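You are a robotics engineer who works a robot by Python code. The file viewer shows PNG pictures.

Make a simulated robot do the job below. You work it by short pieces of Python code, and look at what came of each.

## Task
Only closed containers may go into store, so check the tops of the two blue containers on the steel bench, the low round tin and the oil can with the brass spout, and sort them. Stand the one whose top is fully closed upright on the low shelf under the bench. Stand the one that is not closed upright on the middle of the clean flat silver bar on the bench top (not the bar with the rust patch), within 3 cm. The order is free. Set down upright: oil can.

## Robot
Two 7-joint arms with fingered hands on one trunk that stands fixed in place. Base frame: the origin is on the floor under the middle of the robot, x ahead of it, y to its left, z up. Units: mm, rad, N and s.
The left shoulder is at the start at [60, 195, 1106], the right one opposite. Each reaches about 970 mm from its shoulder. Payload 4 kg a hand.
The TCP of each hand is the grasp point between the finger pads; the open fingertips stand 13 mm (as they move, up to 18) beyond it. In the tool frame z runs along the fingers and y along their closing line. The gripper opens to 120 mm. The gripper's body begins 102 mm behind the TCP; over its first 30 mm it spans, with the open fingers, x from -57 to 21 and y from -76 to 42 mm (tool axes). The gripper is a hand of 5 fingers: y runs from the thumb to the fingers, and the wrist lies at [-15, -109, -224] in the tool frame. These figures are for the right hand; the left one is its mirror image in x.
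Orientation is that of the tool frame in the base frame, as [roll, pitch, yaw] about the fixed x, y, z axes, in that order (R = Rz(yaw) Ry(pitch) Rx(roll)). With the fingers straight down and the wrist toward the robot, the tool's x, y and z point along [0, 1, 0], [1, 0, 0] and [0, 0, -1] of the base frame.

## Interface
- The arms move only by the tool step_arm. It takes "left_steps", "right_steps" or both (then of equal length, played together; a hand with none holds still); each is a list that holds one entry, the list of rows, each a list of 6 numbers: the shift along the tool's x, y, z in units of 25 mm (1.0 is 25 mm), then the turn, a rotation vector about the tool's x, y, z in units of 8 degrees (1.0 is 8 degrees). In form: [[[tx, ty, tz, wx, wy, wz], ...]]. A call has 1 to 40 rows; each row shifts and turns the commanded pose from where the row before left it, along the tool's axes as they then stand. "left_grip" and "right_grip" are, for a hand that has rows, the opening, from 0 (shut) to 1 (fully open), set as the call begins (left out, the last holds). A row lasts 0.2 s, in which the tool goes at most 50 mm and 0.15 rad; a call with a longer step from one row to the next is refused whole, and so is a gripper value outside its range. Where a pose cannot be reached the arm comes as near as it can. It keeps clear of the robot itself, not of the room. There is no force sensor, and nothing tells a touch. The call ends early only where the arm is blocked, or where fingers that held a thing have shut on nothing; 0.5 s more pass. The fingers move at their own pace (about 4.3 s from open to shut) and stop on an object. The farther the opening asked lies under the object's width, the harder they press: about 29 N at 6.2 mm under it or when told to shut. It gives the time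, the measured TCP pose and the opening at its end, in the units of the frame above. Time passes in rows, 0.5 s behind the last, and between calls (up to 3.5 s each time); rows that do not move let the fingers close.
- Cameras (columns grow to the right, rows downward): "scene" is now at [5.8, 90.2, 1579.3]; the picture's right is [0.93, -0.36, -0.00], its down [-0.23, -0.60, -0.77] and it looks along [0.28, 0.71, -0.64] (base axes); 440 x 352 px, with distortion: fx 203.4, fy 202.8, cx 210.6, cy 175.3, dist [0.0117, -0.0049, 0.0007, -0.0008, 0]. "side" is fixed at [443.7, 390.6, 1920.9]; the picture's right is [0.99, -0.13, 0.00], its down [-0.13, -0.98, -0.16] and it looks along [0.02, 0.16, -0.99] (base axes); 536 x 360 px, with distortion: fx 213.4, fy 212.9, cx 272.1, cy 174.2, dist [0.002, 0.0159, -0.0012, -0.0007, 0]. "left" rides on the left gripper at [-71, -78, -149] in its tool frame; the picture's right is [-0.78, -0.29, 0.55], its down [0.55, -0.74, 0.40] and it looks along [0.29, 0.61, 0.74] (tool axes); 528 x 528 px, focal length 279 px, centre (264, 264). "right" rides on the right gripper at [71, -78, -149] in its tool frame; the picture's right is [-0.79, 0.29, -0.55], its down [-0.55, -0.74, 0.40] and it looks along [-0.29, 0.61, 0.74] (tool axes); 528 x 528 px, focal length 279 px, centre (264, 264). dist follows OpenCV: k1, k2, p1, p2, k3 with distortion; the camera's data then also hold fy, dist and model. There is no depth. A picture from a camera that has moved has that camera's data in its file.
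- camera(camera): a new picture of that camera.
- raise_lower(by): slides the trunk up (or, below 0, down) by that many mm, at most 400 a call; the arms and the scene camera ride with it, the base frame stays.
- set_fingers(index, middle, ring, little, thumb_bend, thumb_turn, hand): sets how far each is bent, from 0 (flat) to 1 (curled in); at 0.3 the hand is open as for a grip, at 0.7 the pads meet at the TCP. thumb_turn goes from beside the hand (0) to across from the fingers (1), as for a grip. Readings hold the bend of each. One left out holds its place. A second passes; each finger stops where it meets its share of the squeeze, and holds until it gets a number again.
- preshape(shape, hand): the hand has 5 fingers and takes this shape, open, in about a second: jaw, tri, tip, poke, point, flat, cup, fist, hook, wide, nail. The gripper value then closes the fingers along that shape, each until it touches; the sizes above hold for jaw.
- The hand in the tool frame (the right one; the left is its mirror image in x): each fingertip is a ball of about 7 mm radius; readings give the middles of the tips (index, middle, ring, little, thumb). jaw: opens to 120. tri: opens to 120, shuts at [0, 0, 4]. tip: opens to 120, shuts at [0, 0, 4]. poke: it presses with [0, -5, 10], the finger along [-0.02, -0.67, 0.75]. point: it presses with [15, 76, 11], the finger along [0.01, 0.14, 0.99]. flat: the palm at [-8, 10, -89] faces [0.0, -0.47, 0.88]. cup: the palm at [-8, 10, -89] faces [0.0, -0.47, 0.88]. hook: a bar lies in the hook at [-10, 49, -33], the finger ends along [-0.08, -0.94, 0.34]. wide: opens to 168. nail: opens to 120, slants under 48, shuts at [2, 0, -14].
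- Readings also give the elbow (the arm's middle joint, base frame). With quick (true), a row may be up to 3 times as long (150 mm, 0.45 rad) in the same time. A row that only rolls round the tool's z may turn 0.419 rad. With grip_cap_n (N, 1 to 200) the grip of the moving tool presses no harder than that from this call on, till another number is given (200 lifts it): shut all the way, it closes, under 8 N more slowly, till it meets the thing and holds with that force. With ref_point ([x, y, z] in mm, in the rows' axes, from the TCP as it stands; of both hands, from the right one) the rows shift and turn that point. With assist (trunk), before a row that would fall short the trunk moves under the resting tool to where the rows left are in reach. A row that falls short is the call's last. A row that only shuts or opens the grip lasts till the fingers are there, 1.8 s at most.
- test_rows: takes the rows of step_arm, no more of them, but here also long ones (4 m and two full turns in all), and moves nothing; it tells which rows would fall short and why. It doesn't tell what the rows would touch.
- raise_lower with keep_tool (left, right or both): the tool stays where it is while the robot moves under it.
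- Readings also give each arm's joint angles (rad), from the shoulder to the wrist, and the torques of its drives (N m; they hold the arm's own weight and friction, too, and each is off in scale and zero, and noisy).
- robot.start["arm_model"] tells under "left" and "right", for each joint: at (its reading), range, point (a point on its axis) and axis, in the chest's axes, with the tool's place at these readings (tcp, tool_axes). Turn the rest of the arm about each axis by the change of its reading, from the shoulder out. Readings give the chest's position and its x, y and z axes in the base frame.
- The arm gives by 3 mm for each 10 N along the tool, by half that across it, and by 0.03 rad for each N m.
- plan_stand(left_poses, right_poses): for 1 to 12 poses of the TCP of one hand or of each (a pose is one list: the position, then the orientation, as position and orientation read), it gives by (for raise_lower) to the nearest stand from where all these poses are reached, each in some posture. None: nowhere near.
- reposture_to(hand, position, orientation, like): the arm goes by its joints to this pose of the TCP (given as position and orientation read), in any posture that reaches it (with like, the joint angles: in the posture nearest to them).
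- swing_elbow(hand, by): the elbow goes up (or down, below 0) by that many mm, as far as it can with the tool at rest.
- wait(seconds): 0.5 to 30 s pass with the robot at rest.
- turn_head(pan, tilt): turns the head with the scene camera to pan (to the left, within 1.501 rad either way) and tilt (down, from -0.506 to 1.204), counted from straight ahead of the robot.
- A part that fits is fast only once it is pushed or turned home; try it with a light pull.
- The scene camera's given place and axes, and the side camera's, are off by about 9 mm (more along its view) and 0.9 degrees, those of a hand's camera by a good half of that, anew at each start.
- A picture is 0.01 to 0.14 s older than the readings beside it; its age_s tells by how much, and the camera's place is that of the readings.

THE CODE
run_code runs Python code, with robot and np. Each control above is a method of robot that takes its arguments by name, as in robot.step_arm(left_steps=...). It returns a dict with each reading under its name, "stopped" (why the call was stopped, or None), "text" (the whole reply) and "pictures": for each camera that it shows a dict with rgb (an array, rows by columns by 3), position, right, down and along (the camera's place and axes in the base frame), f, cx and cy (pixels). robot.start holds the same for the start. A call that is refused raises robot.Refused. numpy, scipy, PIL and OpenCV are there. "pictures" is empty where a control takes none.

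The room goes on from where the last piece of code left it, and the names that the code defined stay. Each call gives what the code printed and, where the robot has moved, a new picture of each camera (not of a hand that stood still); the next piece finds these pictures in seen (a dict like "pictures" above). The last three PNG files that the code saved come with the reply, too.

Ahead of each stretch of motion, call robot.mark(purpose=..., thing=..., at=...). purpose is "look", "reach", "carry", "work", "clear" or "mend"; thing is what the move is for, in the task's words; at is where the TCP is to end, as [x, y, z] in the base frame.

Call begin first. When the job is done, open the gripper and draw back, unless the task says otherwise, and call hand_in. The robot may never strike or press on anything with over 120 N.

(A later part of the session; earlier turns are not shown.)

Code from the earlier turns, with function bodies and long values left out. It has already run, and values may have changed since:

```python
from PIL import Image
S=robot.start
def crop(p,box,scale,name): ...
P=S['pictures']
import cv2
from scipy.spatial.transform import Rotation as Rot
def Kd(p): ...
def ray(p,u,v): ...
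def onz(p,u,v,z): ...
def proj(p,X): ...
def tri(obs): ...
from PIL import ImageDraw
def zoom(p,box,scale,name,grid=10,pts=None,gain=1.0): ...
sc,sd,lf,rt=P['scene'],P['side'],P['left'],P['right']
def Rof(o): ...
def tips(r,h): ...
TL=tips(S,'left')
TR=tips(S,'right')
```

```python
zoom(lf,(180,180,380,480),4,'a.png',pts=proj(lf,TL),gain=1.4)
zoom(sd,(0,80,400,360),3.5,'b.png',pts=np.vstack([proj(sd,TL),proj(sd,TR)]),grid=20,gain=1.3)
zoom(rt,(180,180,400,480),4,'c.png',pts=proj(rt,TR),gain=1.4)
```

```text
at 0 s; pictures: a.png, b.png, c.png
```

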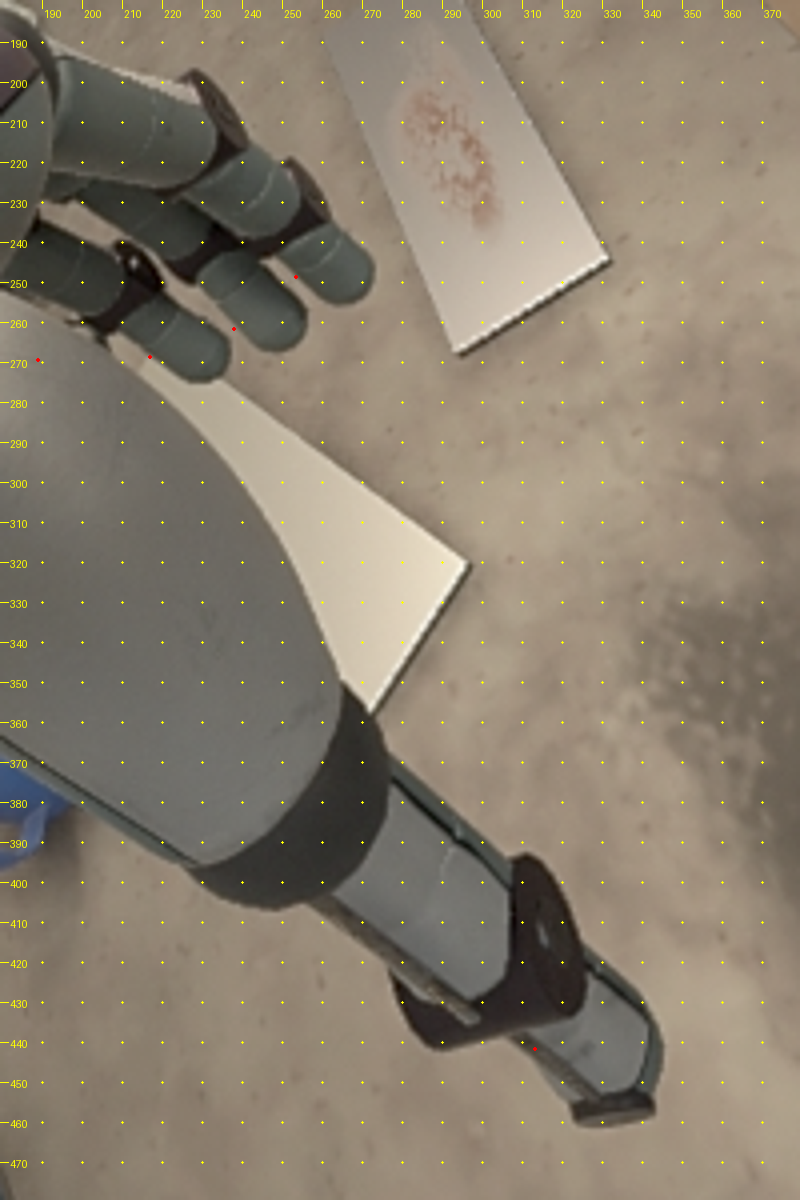

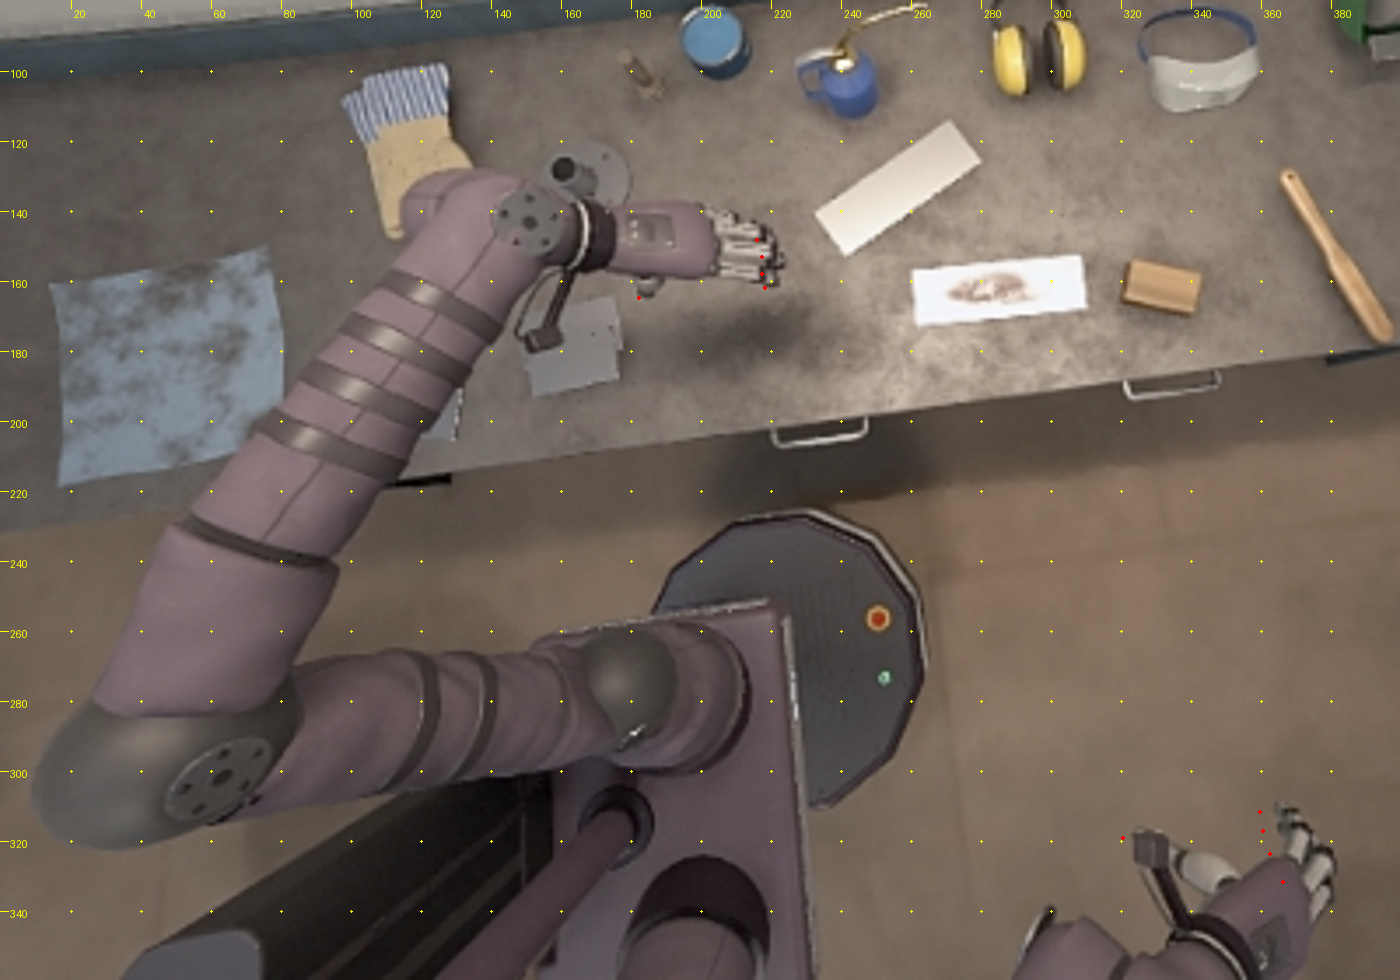

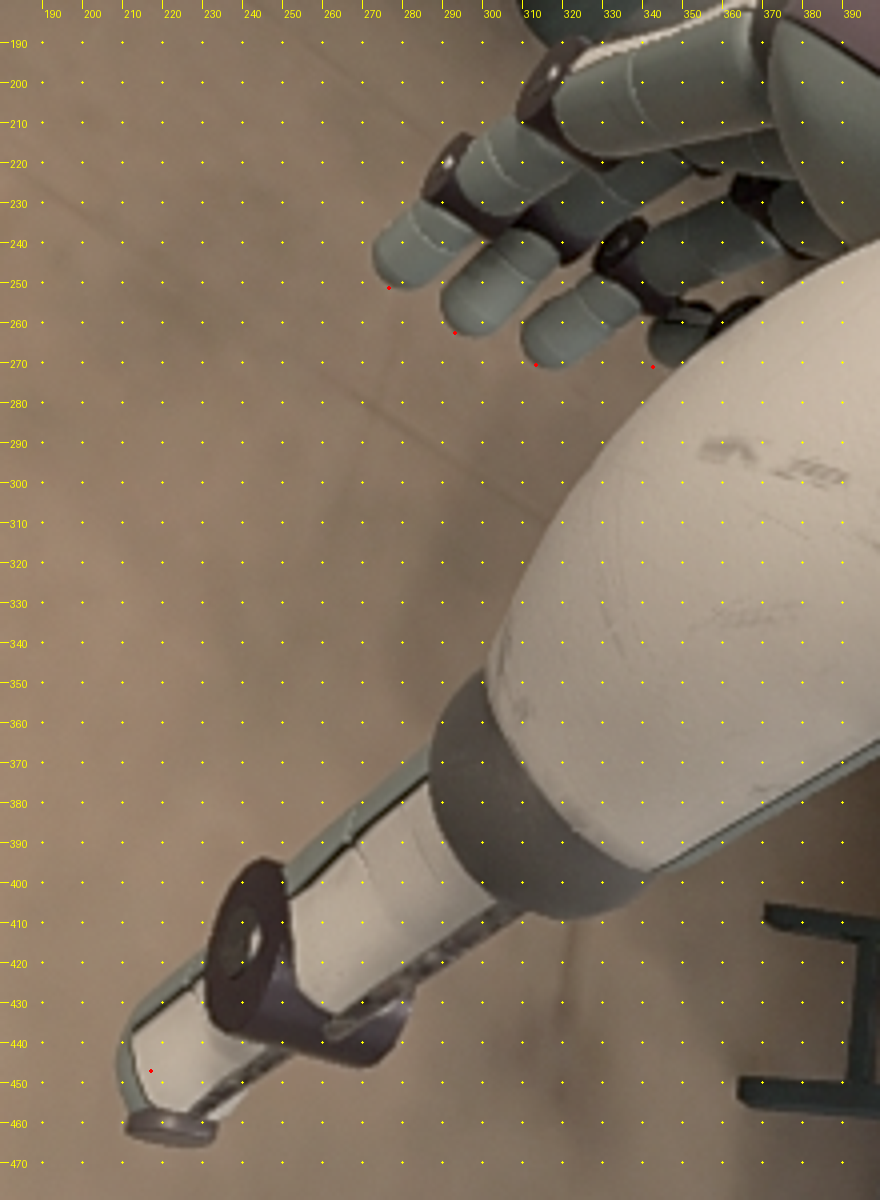

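```python
from scipy.optimize import least_squares
for n in P: P[n]['name']=n
CAMS=['scene','side','left','right']
OFF={n:np.zeros(6) for n in CAMS}
def corr(p,off=None):
    o=(OFF if off is None else off)[p['name']]
    M=np.array([p['right'],p['down'],p['along']]).T
    U,_,Vt=np.linalg.svd(M);M=U@Vt
    M2=M@Rot.from_rotvec(o[3:]).as_matrix()
    q=dict(p);q['position']=p['position']+M@o[:3];q['right'],q['down'],q['along']=M2.T
    return q
PTS={
 'b1':[(sc,211.5,190.7),(sd,232.2,140.6)],
 'b2':[(sc,224,198.7),(sd,241.2,152.8),(lf,296.3,320.6)],
 'b3':[(sc,250.3,173.7),(sd,280,125.6)],
 'b4':[(sc,238.5,168.2),(sd,270.8,113.6)],
 'r1':[(sc,244.6,198),(sd,260,156.6),(lf,293.5,267.5)],
 'r2':[(sc,252.7,210),(sd,261.6,172.8),(lf,331.7,244)],
 'r3':[(sc,296.8,197.3),(sd,310.2,167.4),(lf,288.3,167.3)],
 'r4':[(sc,287,186.3),(sd,308.4,152.2),(lf,260,188)],
 'corner':[(sc,428,172.7),(sd,480.3,166.5),(lf,240.5,42.5)],
 'hole':[(sc,325.3,161.5),(sd,368,129.8),(lf,209.3,137.3)],
 'blk1':[(sc,301.3,182.3),(sd,322.8,153.5),(lf,253.5,160.5)],
 'blk2':[(sc,320.7,181.7),(sd,342.7,157.3),(lf,254.5,133.5)],
 'blk3':[(sc,325.7,190),(sd,340.3,168.8),(lf,273.5,122.5)],
 'blk4':[(sc,305.3,190.3),(sd,320.5,165),(lf,274.5,149.8)],
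 'red':[(sc,338,140.5),(sd,416.2,91.8)],
 'tintop':[(sc,175.2,159.3),(sd,202.8,89.8),(lf,140.3,505)],
 'foot':[(sc,349.2,254.7),(rt,106,195.5),(sd,378.5,184)],
 'shelfc':[(sc,361,234.5),(rt,108.5,155.5)],
 'pipe':[(sc,337.5,225.3),(rt,55,146.3)],
 'h1':[(sc,319.5,228),(sd,322.7,193)],
 'h2':[(sc,340.5,219.7),(sd,347.8,189.8)],
 'h3':[(sc,214.8,268.5),(sd,222,206.5)],
 'h4':[(sc,244,256.3),(sd,247,203.5)],
 'tip':[(sc,232,135.3),(sd,264.4,80.8)],
}
PLANE={'b1':3,'b2':3,'b3':3,'b4':3,'r1':3,'r2':3,'r3':3,'r4':3,'corner':0}
nomL=np.array([[-6,67,5],[11,67,5],[27.7,68,0],[43,69,-18],[0,-67,1.3]]);nomR=nomL*[-1,1,1]
TL=np.array(S['left_position'])+nomL@Rof(S['left_orientation']).T
TR=np.array(S['right_position'])+nomR@Rof(S['right_orientation']).T
KNOWN=[(lf,265.3,247.8,TL[0],1.2),(lf,248.5,259.5,TL[1],1.2),(lf,229,267,TL[2],1.2),(lf,330,444,TL[4],3),
 (rt,280.3,244,TR[0],1.2),(rt,297.5,255.5,TR[1],1.2),(rt,317.5,263.5,TR[2],1.2),(rt,350,264,TR[3],2),(rt,223,449,TR[4],3),
 (sc,187.8,177.8,TL[4],1),(sc,224.3,171,TL[0],1),(sd,184.3,162.3,TL[4],1.2),(sd,366,310.5,TR[0],1.2)]
def BA(verbose=True):
    global OFF
    names=list(PTS)
    X0=np.array([tri([(corr(p),u,v) for p,u,v in PTS[n]])[0] for n in names])
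    x0=np.concatenate([np.concatenate([OFF[c] for c in CAMS]),[860],X0.ravel()])
    def res(x,show=False):
        off={c:x[6*i:6*i+6] for i,c in enumerate(CAMS)};zb=x[24];X=x[25:].reshape(-1,3)
        cache={}
        def C(p):
            if id(p) not in cache: cache[id(p)]=corr(p,off)
            return cache[id(p)]
        r=[]
        for c in CAMS:
            s=1 if c in('scene','side') else .6
            r+=list(off[c][:3]/(np.array([6,6,10])*s))+list(off[c][3:]/(0.011*s))
        for n,Xi in zip(names,X):
            e=[proj(C(p),Xi)[0]-[u,v] for p,u,v in PTS[n]]
            r+=list(np.concatenate(e)/0.6)
            if n in PLANE: r.append((Xi[2]-zb-PLANE[n])/1.0)
            if n=='foot': r.append(Xi[2]/3)
            if show: print(n,Xi.round(1),np.round(e,1).tolist())
        for p,u,v,Xk,s in KNOWN:
            e=proj(C(p),Xk)[0]-[u,v]; r+=list(e/s)
            if show: print('known',p['name'],e.round(1))
        return np.array(r)
    sol=least_squares(res,x0,loss='soft_l1',f_scale=2,x_scale='jac')
    x=sol.x
    OFF={c:x[6*i:6*i+6] for i,c in enumerate(CAMS)}
    cov=np.linalg.inv(sol.jac.T@sol.jac)
    if verbose: res(x,True); print(OFF,'zb',x[24],np.sqrt(cov[24,24]))
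    return dict(zip(names,x[25:].reshape(-1,3))),x[24]
XB,zb=BA()
```

```text
b1 [275.6 742.9 886.8] [[-0.1, 0.0], [0.1, 0.0]]
b2 [312.7 674.8 886.7] [[0.1, -0.6], [0.0, -0.0], [0.1, 0.0]]
b3 [521.1 788.7 886.8] [[0.2, 0.0], [-0.1, -0.1]]
b4 [484.2 857.2 886.8] [[-0.0, -0.2], [-0.0, 0.1]]
r1 [403.6 641.5 886.9] [[-0.1, -0.2], [0.3, 0.3], [0.0, 0.1]]
r2 [400.6 563.3 886.8] [[-0.3, -0.1], [0.1, -0.3], [0.1, -0.1]]
r3 [637.8 555.1 886.9] [[0.1, -0.1], [0.1, 0.3], [-0.0, 0.2]]
r4 [642.3 633.  887.1] [[0.2, 0.2], [0.3, -0.1], [0.1, 0.3]]
corner [1440.   450.5  883.5] [[-0.0, -0.4], [-0.2, 0.0], [-0.1, -0.3]]
hole [935.2 694.7 921.7] [[0.0, 0.3], [-0.0, 0.1], [-0.2, -0.0]]
blk1 [702.  610.9 915.5] [[0.1, -0.1], [-0.1, -0.1], [0.1, 0.0]]
blk2 [792.4 578.1 915.5] [[0.0, 0.2], [-0.0, 0.2], [-0.2, 0.0]]
blk3 [771.7 525.6 915.3] [[-0.1, -0.2], [0.1, 0.1], [0.1, 0.0]]
blk4 [681.4 557.9 915. ] [[0.3, -0.0], [-0.2, -0.2], [0.1, 0.0]]
red [1217.3  861.5  906.2] [[0.1, 0.1], [-0.1, -0.1]]
tintop [ 163.3 1010.5  925.5] [[-0.3, 0.3], [-0.2, -0.1], [-0.1, -0.1]]
foot [1394.3  467.4    0.4] [[-0.5, 0.3], [0.0, -0.1], [0.5, 0.1]]
shelfc [1392.4  490.9  260.8] [[-0.0, 0.1], [-0.0, -0.0]]
pipe [1236.9  594.   322. ] [[0.0, -0.1], [0.0, 0.0]]
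h1 [703.2 428.8 774.9] [[-0.1, -0.0], [0.1, 0.1]]
h2 [837.  428.8 774.8] [[0.1, 0.0], [-0.1, -0.1]]
h3 [166.5 429.9 775.8] [[-0.0, -0.0], [0.0, 0.0]]
h4 [298.5 429.  782.7] [[0.2, 0.1], [-0.2, -0.2]]
tip [ 468.7  933.9 1055.7] [[0.1, 0.1], [-0.1, -0.1]]
known left [-0.3 -0.3]
known left [-0.2 -0.1]
known left [-0.4  0.4]
known left [ 0.6 -0.9]
known right [ 0.2 -0.5]
known right [-0.1  0.4]
known right [0.2 0.6]
known right [-0.8  0.7]
known right [-0.7 -1.3]
known scene [-0.2  0.7]
known scene [-0.3  0.4]
known side [0.1 0.6]
known side [-0.8 -0. ]
{'scene': array([  4.351,   1.018, -12.462,  -0.001,   0.007,  -0.001]), 'side': array([-5.824,  3.332, 11.089, -0.006, -0.008,  0.007]), 'left': array([-7.469,  1.601,  2.425,  0.002, -0.005, -0.003]), 'right': array([-2.32 ,  4.743,  8.274, -0.001, -0.   ,  0.004])} zb 883.8033892156474 3.2633950191798955
at 0 s; pictures: none, as the robot has not moved
```

```python
csc,csd,clf,crt=[corr(p) for p in (sc,sd,lf,rt)]
def circ(c,r,z,n=36):
    t=np.linspace(0,2*np.pi,n,endpoint=False); return np.c_[c[0]+r*np.cos(t),c[1]+r*np.sin(t),np.full(n,z)]
def rect(p,z,xr,yr,s,name,gain=1.0,step=100):
    xs=np.arange(xr[0],xr[1],s);ys=np.arange(yr[1],yr[0],-s)
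    X,Y=np.meshgrid(xs,ys);W=np.c_[X.ravel(),Y.ravel(),np.full(X.size,z)]
    uv=proj(p,W).astype(np.float32); uv[((W-p['position'])@p['along'])<1]=-10
    a=cv2.remap(p['rgb'],uv[:,0].reshape(X.shape),uv[:,1].reshape(X.shape),cv2.INTER_CUBIC)
    a=(255*(a/255.)**(1/gain)).astype(np.uint8)
    im=Image.fromarray(a);d=ImageDraw.Draw(im)
    for x in range(int(np.ceil(xr[0]/step))*step,xr[1],step):
        d.text(((x-xr[0])/s+2,2),str(x),fill='yellow')
        for y in range(int(np.ceil(yr[0]/step))*step,yr[1],step):
            u,v=(x-xr[0])/s,(yr[1]-y)/s; d.ellipse([u-1.5,v-1.5,u+1.5,v+1.5],fill='yellow')
            d.text((2,v),str(y),fill='yellow')
    im.save(name)
rect(csc,260,(-700,1500),(300,1100),1.5,'a.png',gain=1.8)
rect(csd,884,(-200,800),(400,1150),0.8,'b.png',gain=1.2)
tin=np.vstack([circ((163.3,1010.5),43,926),circ((163.3,1010.5),43,884)])
print('cap',tri([(csc,211.8,153.5),(csd,240.5,96.5),(clf,144,356)]))
def multi(items,name):
    ims=[]
    for p,box,s,pts in items:
        zoom(p,box,s,'_t.png',pts=None if pts is None else proj(p,pts),gain=1.3); ims.append(Image.open('_t.png').copy())
    W=sum(i.width for i in ims);H=max(i.height for i in ims);o=Image.new('RGB',(W,H));x=0
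    for i in ims:o.paste(i,(x,0));x+=i.width
    o.save(name)
    import os;os.remove('_t.png')
multi([(csc,(160,145,192,177),14,tin),(csd,(188,75,220,107),14,tin),(clf,(110,450,195,528),6,tin)],'c.png')
```

```text
cap (array([350.051, 917.65 , 982.104]), [array([ 0.6, -0.5]), array([-0.3, -0.1]), array([1.6, 1.4])])
at 0 s; pictures: a.png, b.png, c.png
```

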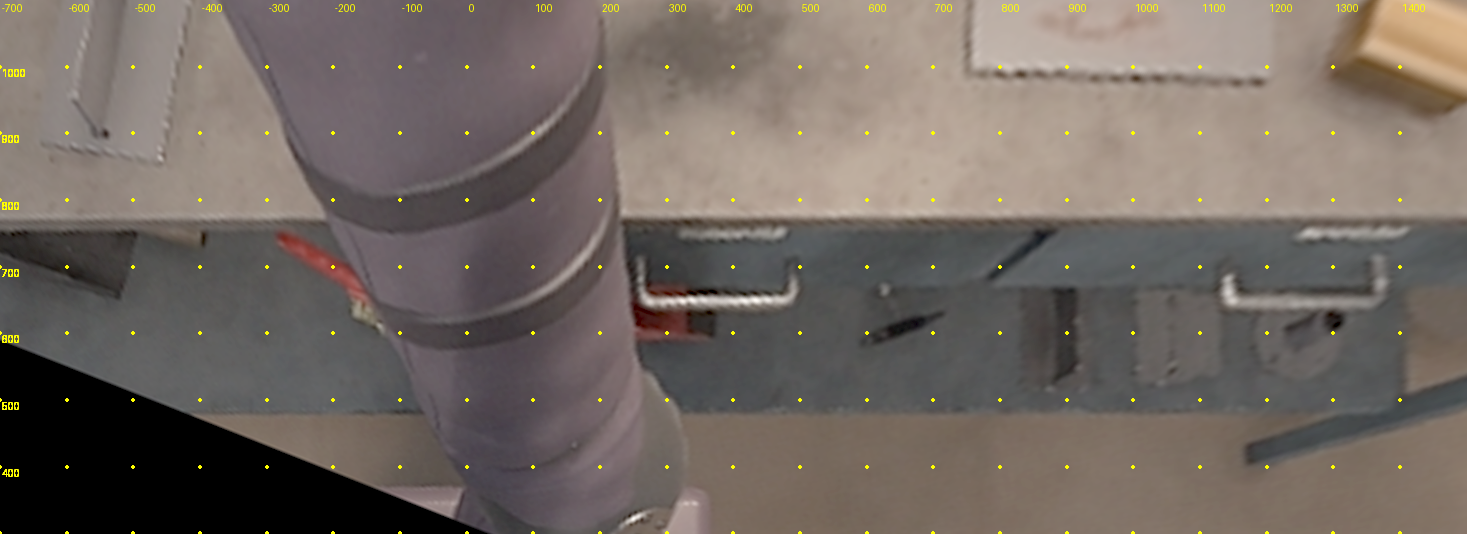

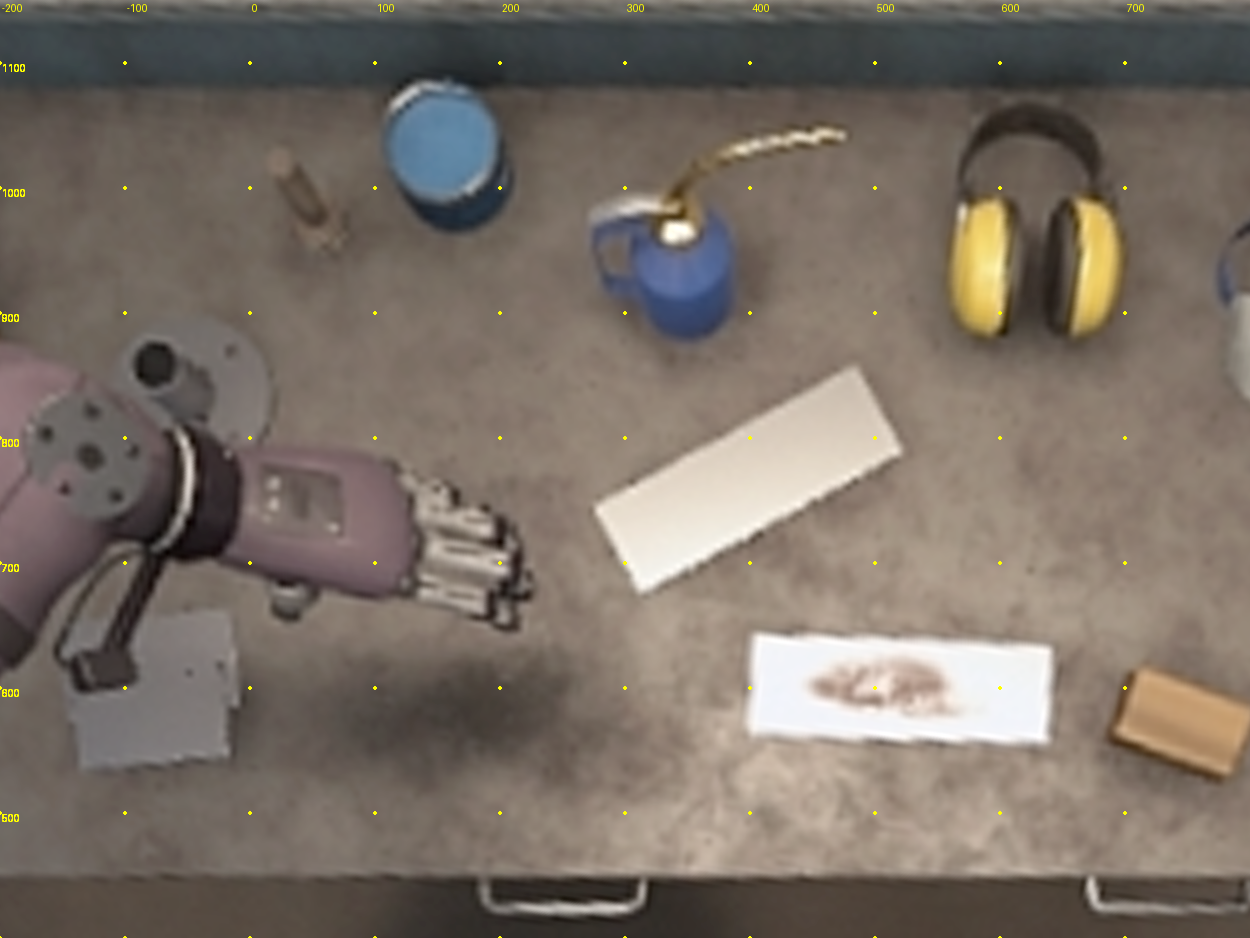

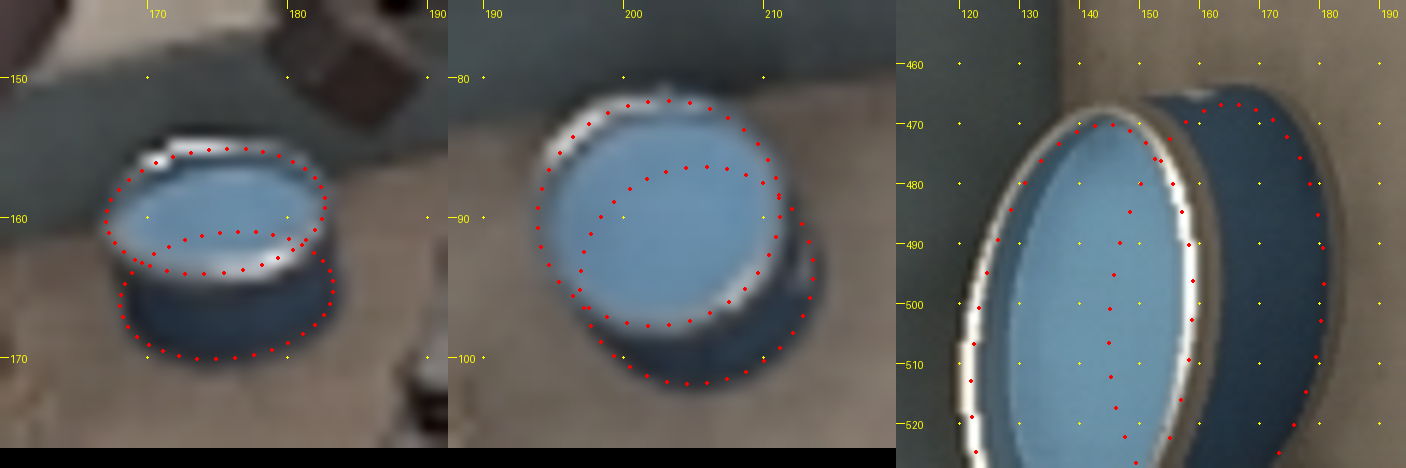

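```python
def onplane(p,u,v,p0,n):
    o,r=ray(p,u,v); return o+r*((p0-o)@n)/(r@n)
cc=np.array([350.5,916,884.]);az=np.radians(8.5);hd=np.array([np.cos(az),np.sin(az),0]);nn=np.array([-hd[1],hd[0],0])
for nm,p,u,v in [('handle top corner',clf,153.5,395),('handle low corner',clf,183.5,396),('lever tip',clf,140,391),('lever root',clf,135,358),('sc top',csc,201.2,157.5),('sc low',csc,202,168),('sd lever',csd,226.5,98)]:
    X=onplane(p,u,v,cc,nn);print(nm,X,(X-cc)@hd,X[2]-884)
can=np.vstack([circ(cc,37,884,24),circ(cc,37,884+62,24),circ(cc,16,884+98,12)])
multi([(csc,(196,130,236,177),11,can),(csd,(222,75,268,118),11,can),(clf,(120,335,205,405),6,can)],'c.png')
multi([(csc,(196,130,236,177),11,None),(csd,(222,75,268,118),11,None),(clf,(120,335,205,405),6,None)],'b.png')
# bolt, backsplash
b0=onz(csd,185.3,104.3,890);print('bolt base',b0)
o,r=ray(csd,178,95.5);t=((b0-o)[:2]@r[:2])/(r[:2]@r[:2]);print('bolt top',o+t*r)
print('splash top',onplane(csd,230,66.5,np.array([0,1080,0]),np.array([0,1,0])),onplane(csc,250,132.5,np.array([0,1080,0]),np.array([0,1,0])))
print('drawer bottom',onplane(csc,278,240,np.array([0,465,0]),np.array([0,1,0])))
print('shelf back',onz(crt,39,105,260))
AM=S['arm_model']['left']
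q0=np.array(AM['at']);PT=np.array(AM['point']);AX=np.array(AM['axis']);AX/=np.linalg.norm(AX,axis=1)[:,None];RG=np.array(AM['range'])
def fk(q,chest=np.array([0.5,2.2,1106.6])):
    R=np.eye(3);t=np.zeros(3);pts=[];axs=[]
    for i in range(7):
        pts.append(R@PT[i]+t);axs.append(R@AX[i])
        Ri=Rot.from_rotvec(AX[i]*(q[i]-q0[i])).as_matrix()
        t=R@(PT[i]-Ri@PT[i])+t;R=R@Ri
    return R@np.array(AM['tcp'])+t+chest,R@np.array(AM['tool_axes']).T,np.array(pts)+chest,np.array(axs)
print(fk(q0))
print(robot.test_rows(left_steps=[[[1,0,0,0,0,-1]]*5]))
```

```text
handle top corner [283.081 905.924 978.78 ] -68.16782851372363 94.77995150416177
handle low corner [284.872 906.192 917.19 ] -66.35668856503412 33.189748717245266
lever tip [ 287.963  906.654 1002.063] -63.231294554946444 118.06297731227858
lever root [ 344.126  915.047 1004.254] -6.444901835641727 120.25439513031495
sc top [282.406 905.823 977.658] -68.84991199125074 93.65812058918857
sc low [285.265 906.251 907.146] -65.95971802311855 23.145751458712084
sd lever [ 289.224  906.842 1002.516] -61.95646300582648 118.51552348899929
bolt base [ 59.131 965.103 890.   ]
bolt top [ 60.044 965.702 974.966]
splash top [ 318.257 1080.     976.428] [ 675.349 1080.     960.375]
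drawer bottom [505.459 465.    732.67 ]
shelf back [1402.108  778.317  260.   ]
(array([ 192.8,  596.5, 1134.9]), array([[ 0.   ,  1.   ,  0.001],
       [ 1.   , -0.   ,  0.001],
       [ 0.001,  0.001, -1.   ]]), array([[  59.7,  138.8,  951. ],
       [  59.6,  195.6, 1107.2],
       [  25.8,  211.2, 1206.1],
       [ -36.6,  281.5, 1437.2],
       [  12.5,  389.8, 1447.2],
       [  84. ,  611.3, 1358.5],
       [ 126.2,  611.3, 1302.6]]), array([[-0.001,  0.342,  0.94 ],
       [-0.493,  0.817, -0.298],
       [ 0.32 , -0.148, -0.936],
       [-0.84 ,  0.413, -0.352],
       [-0.502, -0.838,  0.214],
       [-0.759,  0.309, -0.573],
       [-0.602, -0.001,  0.798]]))
{'stopped': None, 'text': 'every row is in reach\nleft fingertips at the last pose, as now bent (base frame): [[215.0, 752.0, 1128.0], [204.0, 765.0, 1128.0], [194.0, 779.0, 1133.0], [185.0, 791.0, 1151.0], [108.0, 670.0, 1131.0]]', 'every row is in reach': '', 'left fingertips at the last pose, as now bent (base frame)': [[215.0, 752.0, 1128.0], [204.0, 765.0, 1128.0], [194.0, 779.0, 1133.0], [185.0, 791.0, 1151.0], [108.0, 670.0, 1131.0]], 'pictures': {}}
at 0 s; pictures: scene, side, c.png, b.png
```

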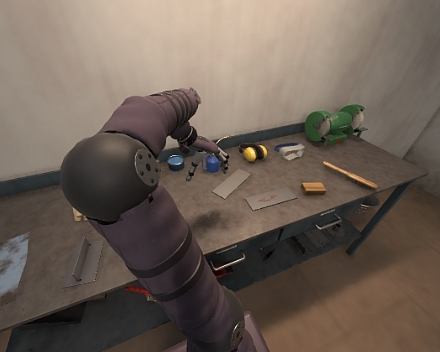

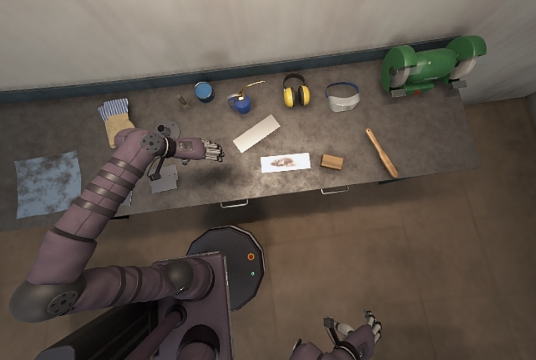

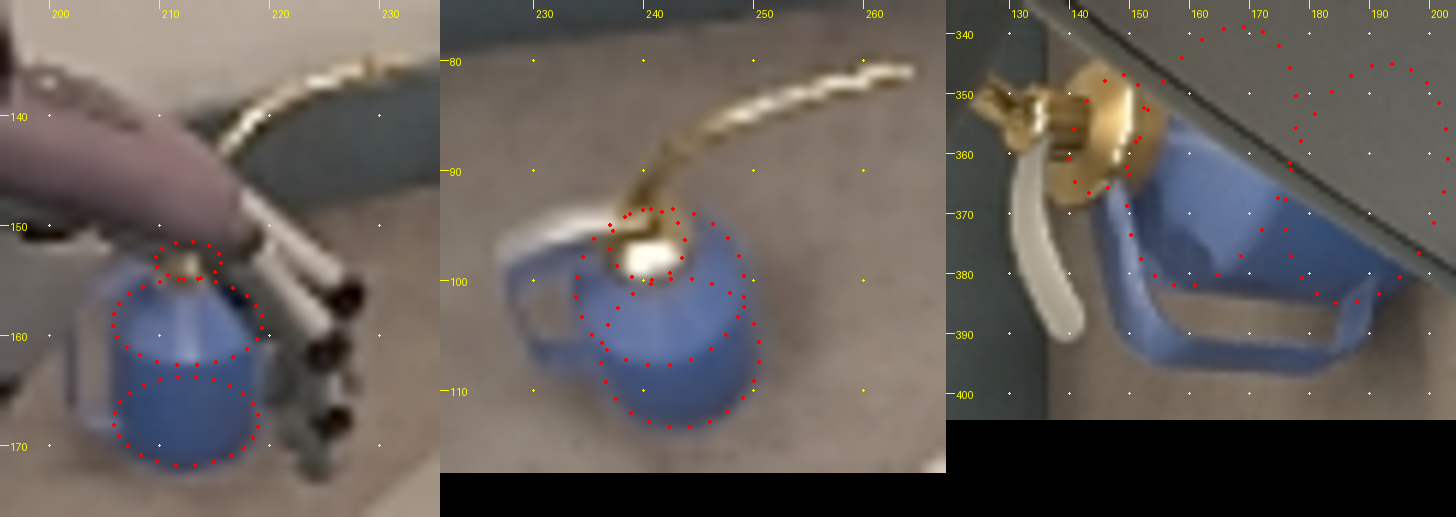

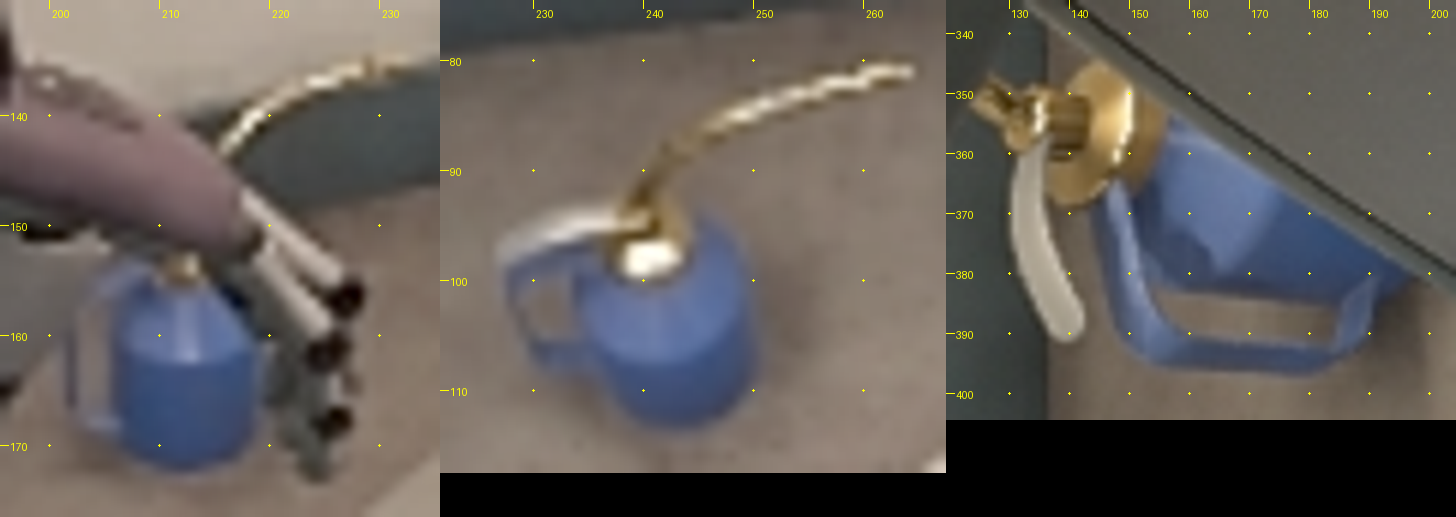

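```python
from scipy.spatial.transform import Slerp
from scipy.interpolate import CubicSpline, PchipInterpolator
def Rg(phi,tau,roll=0):
    # tool z at azimuth phi, tau below horizontal; tool y horizontal to its left
    ph,ta=np.radians([phi,tau])
    z=np.array([np.cos(ph)*np.cos(ta),np.sin(ph)*np.cos(ta),-np.sin(ta)]);y=np.array([-np.sin(ph),np.cos(ph),0])
    return np.c_[np.cross(y,z),y,z]@Rot.from_rotvec([np.radians(roll),0,0]).as_matrix()
CH=np.array([0.5,2.2,1106.6])
def jac(q,ch):
    p,R,pts,axs=fk(q,ch); return p,R,pts,np.vstack([np.cross(axs,p-pts).T/300,axs.T])
def ik(pos,R,q,ch=CH,it=60):
    q=q.copy()
    for _ in range(it):
        p,Rc,pts,J=jac(q,ch)
        e=np.r_[(pos-p)/300,Rot.from_matrix(R@Rc.T).as_rotvec()]
        if np.linalg.norm(e)<1e-4:break
        dq=J.T@np.linalg.solve(J@J.T+1e-3*np.eye(6),e);dq*=min(1,0.3/np.abs(dq).max())
        q=np.clip(q+dq,RG[:,0],RG[:,1])
    return q,np.linalg.norm(e),pts
def family(pos,R,ch=CH,n=60):
    rs=np.random.RandomState(0);out=[]
    for _ in range(n):
        q,e,pts=ik(np.array(pos,float),R,RG.mean(1)+rs.uniform(-.35,.35,7)*(RG[:,1]-RG[:,0]),ch)
        if e<1e-3: out.append((q,pts))
    out.sort(key=lambda a:a[1][3][2]);return out
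def showfam(pos,R,ch=CH,k=8):
    f=family(pos,R,ch);print(pos,len(f))
    for q,pts in f[::max(1,len(f)//k)]: print('  ',q.round(2),'elb',pts[3].round(),'wr',pts[5].round())
showfam([164,1010,908],Rg(60,65))
showfam([398,766,911],Rg(25,65))
showfam([350,916,932],Rg(16,22))
showfam([470,570,308],Rg(16,22),CH-[0,0,400])
showfam([470,570,308],Rg(16,22),CH-[0,0,520])
```

```text
[164, 1010, 908] 43
   [-1.42 -1.46 -1.19  0.92 -2.68  1.43  1.91] elb [  42.  542. 1037.] wr [ 204.  862. 1104.]
   [ 0.92  1.2  -1.35  0.67  0.65  0.77  1.45] elb [ 230.  506. 1123.] wr [ 204.  862. 1104.]
   [ 1.81  1.11  1.28  1.03 -2.06  1.2   2.21] elb [  19.  546. 1136.] wr [ 204.  862. 1104.]
   [ 0.93  1.09 -1.05  0.74  0.26  0.68  1.57] elb [ 225.  506. 1152.] wr [ 204.  862. 1104.]
   [ 1.67  0.98  0.92  0.59  1.6  -1.02 -1.34] elb [  60.  544. 1170.] wr [ 204.  862. 1104.]
   [-1.47 -0.89 -2.38  1.06 -1.66  0.96  2.3 ] elb [  55.  538. 1197.] wr [ 204.  862. 1104.]
   [ 1.36  0.84 -0.17  0.68  2.57 -0.75 -1.47] elb [ 113.  531. 1207.] wr [ 204.  862. 1104.]
   [-1.55 -0.84 -2.57  1.06 -1.53  0.88  2.3 ] elb [  73.  534. 1210.] wr [ 204.  862. 1104.]
   [ 1.28  0.79 -0.03  1.03 -1.06  0.67  2.2 ] elb [ 138.  521. 1224.] wr [ 204.  862. 1104.]
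[398, 766, 911] 47
   [ 0.21  1.81 -2.08  1.92 -0.97 -1.14 -3.  ] elb [ 392.  271. 1009.] wr [ 346.  622. 1107.]
   [-1.27 -1.01 -1.58  1.58  1.04 -1.26 -1.09] elb [   8.  538. 1180.] wr [ 346.  622. 1107.]
   [-1.31 -0.84 -1.77  1.57  1.19 -1.1  -1.01] elb [  27.  526. 1231.] wr [ 346.  622. 1107.]
   [ 1.77  0.73  1.22  1.56  1.28 -0.99 -0.97] elb [  45.  514. 1262.] wr [ 346.  622. 1107.]
   [ 0.03  0.84 -1.21  1.87 -0.65 -0.08  2.13] elb [ 329.  314. 1304.] wr [ 346.  622. 1107.]
   [-1.68 -0.45 -2.57  1.93 -2.01  0.7   2.79] elb [  99.  467. 1331.] wr [ 346.  622. 1107.]
   [ 1.05  0.42  0.09  1.56  1.77 -0.51 -0.94] elb [ 151.  443. 1344.] wr [ 346.  622. 1107.]
   [ 0.25  0.55 -1.07  1.81 -2.86  0.   -2.25] elb [ 246.  372. 1352.] wr [ 346.  622. 1107.]
   [ 1.04  0.38  0.05  1.93 -2.    0.52  2.91] elb [ 144.  437. 1353.] wr [ 346.  622. 1107.]
   [ 0.38  0.47 -0.81  1.92 -2.17  0.21 -3.  ] elb [ 219.  387. 1359.] wr [ 346.  622. 1107.]
[350, 916, 932] 46
   [ 1.89  1.92  2.41  1.31  0.85 -0.64 -1.98] elb [-24. 474. 904.] wr [ 175.  753. 1002.]
   [ 0.87  1.96 -2.2   1.41  0.25 -1.1  -3.  ] elb [252. 415. 906.] wr [ 175.  753. 1002.]
   [-1.04 -1.35 -1.46  1.31  0.82 -0.29 -1.09] elb [ -83.  518. 1075.] wr [ 175.  753. 1002.]
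   [ 2.08  1.14  1.47  1.37  0.46 -0.26 -0.45] elb [ -65.  526. 1140.] wr [ 175.  753. 1002.]
   [ 0.7   0.98 -0.96  1.54 -0.35 -0.96  2.13] elb [ 273.  463. 1199.] wr [ 175.  753. 1002.]
   [-1.23 -0.84 -2.13  1.5  -0.17 -0.4   0.61] elb [  -2.  525. 1222.] wr [ 175.  753. 1002.]
   [ 0.84  0.82 -0.67  1.55 -0.41 -0.87  1.9 ] elb [ 228.  479. 1236.] wr [ 175.  753. 1002.]
   [ 0.94  0.76 -0.49  1.55 -0.43 -0.81  1.78] elb [ 201.  487. 1250.] wr [ 175.  753. 1002.]
   [-1.49 -0.7  -2.57  1.54 -0.36 -0.53  1.08] elb [  59.  518. 1254.] wr [ 175.  753. 1002.]
   [ 1.43  0.66  0.24  1.55 -0.42 -0.62  1.33] elb [ 104.  510. 1264.] wr [ 175.  753. 1002.]
[470, 570, 308] 37
   [ 1.9   1.69  1.15  2.05 -0.41 -1.23 -0.11] elb [-19. 497. 538.] wr [295. 407. 378.]
   [-1.42 -1.47 -2.17  2.03 -0.31 -1.36  0.15] elb [ 37. 533. 601.] wr [295. 407. 378.]
   [-1.46 -1.43 -2.21  2.03 -0.29 -1.38  0.21] elb [ 51. 537. 613.] wr [295. 407. 378.]
   [-1.62 -1.3  -2.37  2.01 -0.19 -1.45  0.4 ] elb [103. 543. 654.] wr [295. 407. 378.]
   [ 1.4   1.24  0.32  1.92  2.86  1.47 -2.3 ] elb [131. 541. 669.] wr [295. 407. 378.]
   [-1.82 -1.2  -2.57  1.99 -0.08 -1.49  0.61] elb [163. 534. 690.] wr [295. 407. 378.]
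   [ 1.14  1.14  0.39  1.97  0.02 -1.51  0.78] elb [212. 515. 712.] wr [295. 407. 378.]
   [ 0.95  1.12  0.19  1.95  0.13 -1.5   0.95] elb [261. 487. 728.] wr [295. 407. 378.]
   [ 0.59  1.18 -0.18  1.91  0.33 -1.45  1.28] elb [339. 412. 735.] wr [295. 407. 378.]
   [ 0.71  1.15 -0.05  1.92  0.26 -1.47  1.16] elb [313. 441. 736.] wr [295. 407. 378.]
[470, 570, 308] 36
   [2.08 2.06 1.25 2.14 2.59 1.13 2.68] elb [-59. 402. 325.] wr [295. 407. 378.]
   [-1.22 -1.47 -1.81  2.27 -0.12 -1.34 -0.18] elb [-26. 527. 496.] wr [295. 407. 378.]
   [ 1.89  1.4   1.29  2.26 -0.1  -1.36 -0.11] elb [-14. 535. 517.] wr [295. 407. 378.]
   [ 1.6   1.03  0.98  2.24  0.04 -1.44  0.34] elb [ 81. 546. 634.] wr [295. 407. 378.]
   [ 1.42  0.91  0.79  2.22  0.11 -1.45  0.53] elb [129. 532. 673.] wr [295. 407. 378.]
   [-1.92 -0.83 -2.57  2.21  0.17 -1.44  0.7 ] elb [174. 511. 701.] wr [295. 407. 378.]
   [ 1.21  0.82  0.56  2.21  0.18 -1.44  0.71] elb [178. 509. 703.] wr [295. 407. 378.]
   [ 0.22  0.96 -0.5   2.16  0.44 -1.3   1.46] elb [355. 335. 724.] wr [295. 407. 378.]
   [ 0.43  0.85 -0.27  2.17  0.38 -1.35  1.27] elb [319. 386. 736.] wr [295. 407. 378.]
at 0 s; pictures: none, as the robot has not moved
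```

```python
def path(p0,R0,wps,vmax=38,wmax=0.12,nmin=3):
    """smooth path through waypoints [(pos,R)], eased at both ends; returns list of poses"""
    Ps=np.array([p0]+[w[0] for w in wps],float);Rs=Rot.from_matrix([R0]+[w[1] for w in wps])
    d=[max(np.linalg.norm(Ps[i+1]-Ps[i])/vmax,(Rs[i].inv()*Rs[i+1]).magnitude()/wmax,1e-3) for i in range(len(wps))]
    s=np.r_[0,np.cumsum(d)]
    from scipy.spatial.transform import RotationSpline
    fp=PchipInterpolator(s,Ps) 
    fr=Slerp(s,Rs)
    n=max(nmin,int(np.ceil(s[-1])))
    while True:
        k=np.arange(n)+0.5;w=np.minimum(1,np.minimum(k,n-k)/2.5);t=np.clip(np.cumsum(w)/w.sum()*s[-1],0,s[-1])
        pp=fp(np.r_[0,t]);rr=fr(np.r_[0,t])
        if np.linalg.norm(np.diff(pp,axis=0),axis=1).max()<=min(49,vmax*1.2) and (rr[:-1].inv()*rr[1:]).magnitude().max()<=min(.147,wmax*1.15):break
        n+=1
    return [(pp[i],rr[i].as_matrix()) for i in range(1,n+1)]
def torows(p0,R0,poses):
    rows=[];p=np.array(p0,float);R=R0
    for pn,Rn in poses:
        rows.append([float(v) for v in np.r_[R.T@(pn-p)/25,Rot.from_matrix(R.T@Rn).as_rotvec()/np.radians(8)]]);p,R=pn,Rn
    return rows
def sim(poses,q,ch=CH,every=3):
    for i,(p,R) in enumerate(poses):
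        q,e,pts=ik(p,R,q,ch)
        if i%every==0 or i==len(poses)-1: print(i,p.round(),q.round(2),round(e,3),'elb',pts[3].round())
    return q
# rough hand model (left): spheres
HM=[]
for xt,xm,dz in [(-6,-13,0),(11,8,0),(27.5,28,-5),(43,46,-18)]:
    ch_=np.array([[xt,67,5+dz*1.25,7],[xt*.7+xm*.3,76,-15+dz,9],[xt*.3+xm*.7,76,-42+dz*.7,11],[xm,48,-85+dz*.4,13]])
    for a,b in zip(ch_[:-1],ch_[1:]):
        for t in np.linspace(0,1,4):HM.append(a+(b-a)*t)
    for t in np.linspace(0,1,6):HM.append(ch_[-1]*(1-t)+t*np.array([xm,-25,-128,15]))
for t in np.linspace(0,1,10):HM.append(np.array([0,-67,1,8])*(1-t)+t*np.array([0,-25,-105,22]))
HM.append([-71,-78,-149,28]);HM.append([15,-109,-224,55]);HM.append([15,-67,-168,42])
HM=np.array(HM,float)
def handpts(p,R):return p+HM[:,:3]@R.T,HM[:,3]
def dcyl(X,r,c,rad,z0,z1):
    dr=np.linalg.norm(X[:,:2]-c,axis=1)-rad;dz=np.maximum(z0-X[:,2],X[:,2]-z1)
    return (np.where((dr>0)&(dz>0),np.hypot(dr,dz),np.maximum(dr,dz))-r).min()
def clear(p,R):
    X,r=handpts(p,R)
    return dict(bolt=dcyl(X,r,[60,965],11,884,978),tin=dcyl(X,r,TIN,46.5,884,927),can=dcyl(X,r,[350,916],38,884,975),handle=dcyl(X,r,[292,907],12,900,1005),
       splash=(np.hypot(np.maximum(1080-X[:,1],0),np.maximum(X[:,2]-980,0))-r).min(),bench=(X[:,2]-r-884).min())
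def clearpath(poses):
    cs=[clear(*a) for a in poses];return {k:round(min(c[k] for c in cs),1) for k in cs[0]}
TIN=np.array([164.5,1010])
cp=np.array(S['left_position']);cR=Rof(S['left_orientation'])
Rtin=Rg(-70,118)
xh=Rtin[:,0]*[1,1,0];xh/=np.linalg.norm(xh)
Gt=np.r_[TIN,906]-6*xh
print(Gt,Rtin,clear(Gt,Rtin))
pre=Gt+[3,-22,75]
po=path(cp,cR,[(np.array([180,840,1075]),Rg(-77,110)),(pre,Rtin)])
print(clearpath(po));q=sim(po,q0)
po2=path(pre,Rtin,[(Gt,Rtin)],vmax=18);print(clearpath(po2));q=sim(po2,q)
print(robot.test_rows(left_steps=[torows(cp,cR,po+po2)])['text'])
Rbar=Rg(-50,118)
po3=path(Gt,Rtin,[(Gt+[0,-15,40],Rtin),(np.array([200,830,960]),Rg(-62,118)),(np.array([398,762,935]),Rbar)]);print(clearpath(po3));q=sim(po3,q)
Rcan=Rg(16,22)
po4=path(np.array([398,762,910]),Rbar,[(np.array([395,750,985]),Rbar),(np.array([280,790,1040]),Rg(-10,70)),(np.array([234,883,981]),Rcan),(np.array([350,916,932]),Rcan)]);print(clearpath(po4));q=sim(po4,q)
```

```text
[ 166.552 1004.362  906.   ] [[-0.302  0.94  -0.161]
 [ 0.83   0.342  0.441]
 [ 0.469  0.    -0.883]] {'bolt': np.float64(27.59983045090045), 'tin': np.float64(1.6940452806968107), 'can': np.float64(82.13188037772319), 'handle': np.float64(65.71589011348345), 'splash': np.float64(17.766016463564256), 'bench': np.float64(7.7684326589900365)}
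{'bolt': np.float64(27.8), 'tin': np.float64(45.1), 'can': np.float64(75.9), 'handle': np.float64(41.1), 'splash': np.float64(47.6), 'bench': np.float64(82.8)}
0 [ 194.  606. 1132.] [ 0.51 -0.35 -0.57  1.79  0.27  1.06 -1.27] 0.0 elb [ -30.  287. 1437.]
3 [ 188.  721. 1113.] [ 0.42 -0.06 -0.89  1.53  0.5   1.   -1.52] 0.0 elb [  49.  342. 1430.]
6 [ 180.  844. 1074.] [ 0.72  0.36 -0.98  1.23  1.01  1.02 -1.79] 0.0 elb [ 146.  416. 1371.]
9 [ 172.  955. 1004.] [ 1.04  0.7  -0.87  0.84  1.22  0.95 -1.76] 0.0 elb [ 159.  494. 1270.]
11 [170. 982. 981.] [ 1.11  0.79 -0.85  0.71  1.25  0.92 -1.72] 0.0 elb [ 153.  512. 1237.]
{'bolt': np.float64(26.4), 'tin': np.float64(1.7), 'can': np.float64(75.5), 'handle': np.float64(56.9), 'splash': np.float64(17.8), 'bench': np.float64(7.8)}
0 [169. 983. 978.] [ 1.11  0.8  -0.85  0.71  1.25  0.91 -1.72] 0.0 elb [ 153.  513. 1234.]
3 [168. 996. 935.] [ 1.18  0.89 -0.82  0.63  1.28  0.89 -1.72] 0.0 elb [ 146.  526. 1201.]
6 [ 167. 1004.  906.] [ 1.22  0.96 -0.8   0.54  1.3   0.87 -1.71] 0.0 elb [ 138.  534. 1175.]
every row is in reach
left fingertips at the last pose, as now bent (base frame): [[229.0, 1024.0, 901.0], [224.0, 1038.0, 909.0], [221.0, 1050.0, 921.0], [220.0, 1055.0, 944.0], [102.0, 982.0, 906.0]]
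{'bolt': np.float64(25.2), 'tin': np.float64(5.2), 'can': np.float64(35.6), 'handle': np.float64(8.9), 'splash': np.float64(19.5), 'bench': np.float64(16.1)}
0 [ 167. 1003.  914.] [ 1.21  0.95 -0.8   0.56  1.3   0.88 -1.71] 0.0 elb [ 140.  533. 1182.]
3 [172. 939. 955.] [ 0.96  0.68 -0.86  1.05  1.28  0.77 -1.87] 0.0 elb [ 174.  484. 1278.]
6 [201. 829. 960.] [ 0.57  0.39 -0.95  1.57  1.24  0.45 -1.97] 0.0 elb [ 172.  407. 1368.]
9 [277. 781. 953.] [ 0.2   0.45 -1.12  1.68  1.12  0.22 -1.64] 0.0 elb [ 217.  365. 1376.]
12 [388. 762. 937.] [ 0.    0.88 -1.35  1.53  1.09  0.31 -1.1 ] 0.0 elb [ 336.  305. 1299.]
13 [398. 762. 935.] [-0.    0.92 -1.37  1.5   1.09  0.33 -1.05] 0.0 elb [ 344.  301. 1290.]
{'bolt': np.float64(65.0), 'tin': np.float64(5.9), 'can': np.float64(11.2), 'handle': np.float64(7.9), 'splash': np.float64(84.9), 'bench': np.float64(7.7)}
0 [398. 760. 918.] [ 0.02  0.92 -1.33  1.51  1.11  0.3  -1.07] 0.0 elb [ 345.  306. 1286.]
3 [392. 750. 993.] [-0.11  0.88 -1.51  1.53  1.03  0.45 -0.93] 0.0 elb [ 335.  280. 1314.]
6 [ 360.  758. 1020.] [-0.06  0.76 -1.56  1.52  1.08  0.57 -0.77] 0.0 elb [ 304.  304. 1340.]
9 [ 314.  773. 1035.] [ 0.05  0.63 -1.55  1.51  1.15  0.68 -0.65] 0.0 elb [ 265.  337. 1359.]
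12 [ 279.  791. 1040.] [ 0.22  0.54 -1.47  1.48  1.24  0.77 -0.52] 0.0 elb [ 231.  371. 1363.]
15 [ 256.  820. 1028.] [ 0.51  0.45 -1.25  1.53  1.59  0.78 -0.69] 0.0 elb [ 184.  406. 1364.]
18 [ 239.  858. 1002.] [ 0.82  0.54 -1.06  1.54  2.02  0.93 -0.8 ] 0.0 elb [ 170.  451. 1326.]
21 [243. 891. 972.] [ 0.96  0.67 -0.95  1.51  2.32  1.02 -0.81] 0.0 elb [ 170.  484. 1281.]
24 [341. 914. 935.] [ 0.89  0.8  -0.89  1.35  2.45  0.85 -0.82] 0.0 elb [ 206.  488. 1243.]
25 [350. 916. 932.] [ 0.89  0.81 -0.88  1.33  2.46  0.83 -0.82] 0.0 elb [ 209.  488. 1240.]
at 0 s; pictures: scene, side
```

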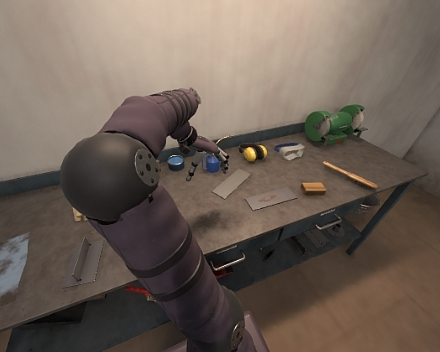

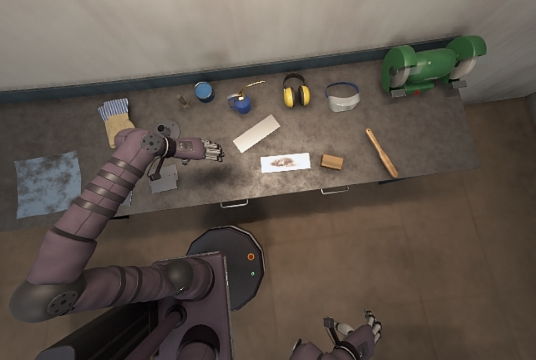

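```python
LOG=[]
def report(r):
    print('t',r.get('time'),'stopped',r['stopped'])
    for k in ['left_position','left_orientation','left_opening','left_bend','left_fingertips','left_joint angles','left_joint torques','left_elbow','chest position','trunk travel left (down, up)']: print(' ',k,r.get(k))
    if 'left_position' in r: print('  err',(np.array(r['left_position'])-cp).round(1),Rot.from_matrix(Rof(r['left_orientation'])@cR.T).as_rotvec().round(3))
def go(poses,**kw):
    global cp,cR,last
    r=robot.step_arm(left_steps=[torows(cp,cR,poses)],**kw)
    cp,cR=poses[-1][0].copy(),poses[-1][1].copy()
    for n,p in r['pictures'].items():p['name']=n
    last=r;LOG.append(r);report(r);return r
robot.mark(purpose='reach',thing='low round tin',at=[float(v) for v in Gt.round()])
r=go(po)
print(r['pictures'].keys())
```

```text
t 3.6 stopped None
  left_position [166.9, 982.7, 981.9]
  left_orientation [-3.14, -0.49, 1.915]
  left_opening 119.7
  left_bend [0.3, 0.3, 0.3, 0.3, 0.3, 0.97]
  left_fingertips [[-5.9, 67.4, 4.7], [11.1, 66.4, 5.2], [28.5, 68.5, -0.6], [42.7, 69.3, -17.8], [0.1, -66.8, 1.6]]
  left_joint angles [1.136, 0.763, -0.77, 0.726, 1.18, 0.899, -1.719]
  left_joint torques [-1.57, -25.64, -4.14, -8.88, -0.07, -0.29, 0.18]
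  left_elbow [145.6, 510.4, 1240.9]
  chest position [0.3, 1.7, 1106.1]
  trunk travel left (down, up) [-528.0, 62.0]
  err [-2.7  0.3  0.9] [ 0.001  0.002 -0.004]
dict_keys([])
at 4 s; pictures: scene, left, side
```

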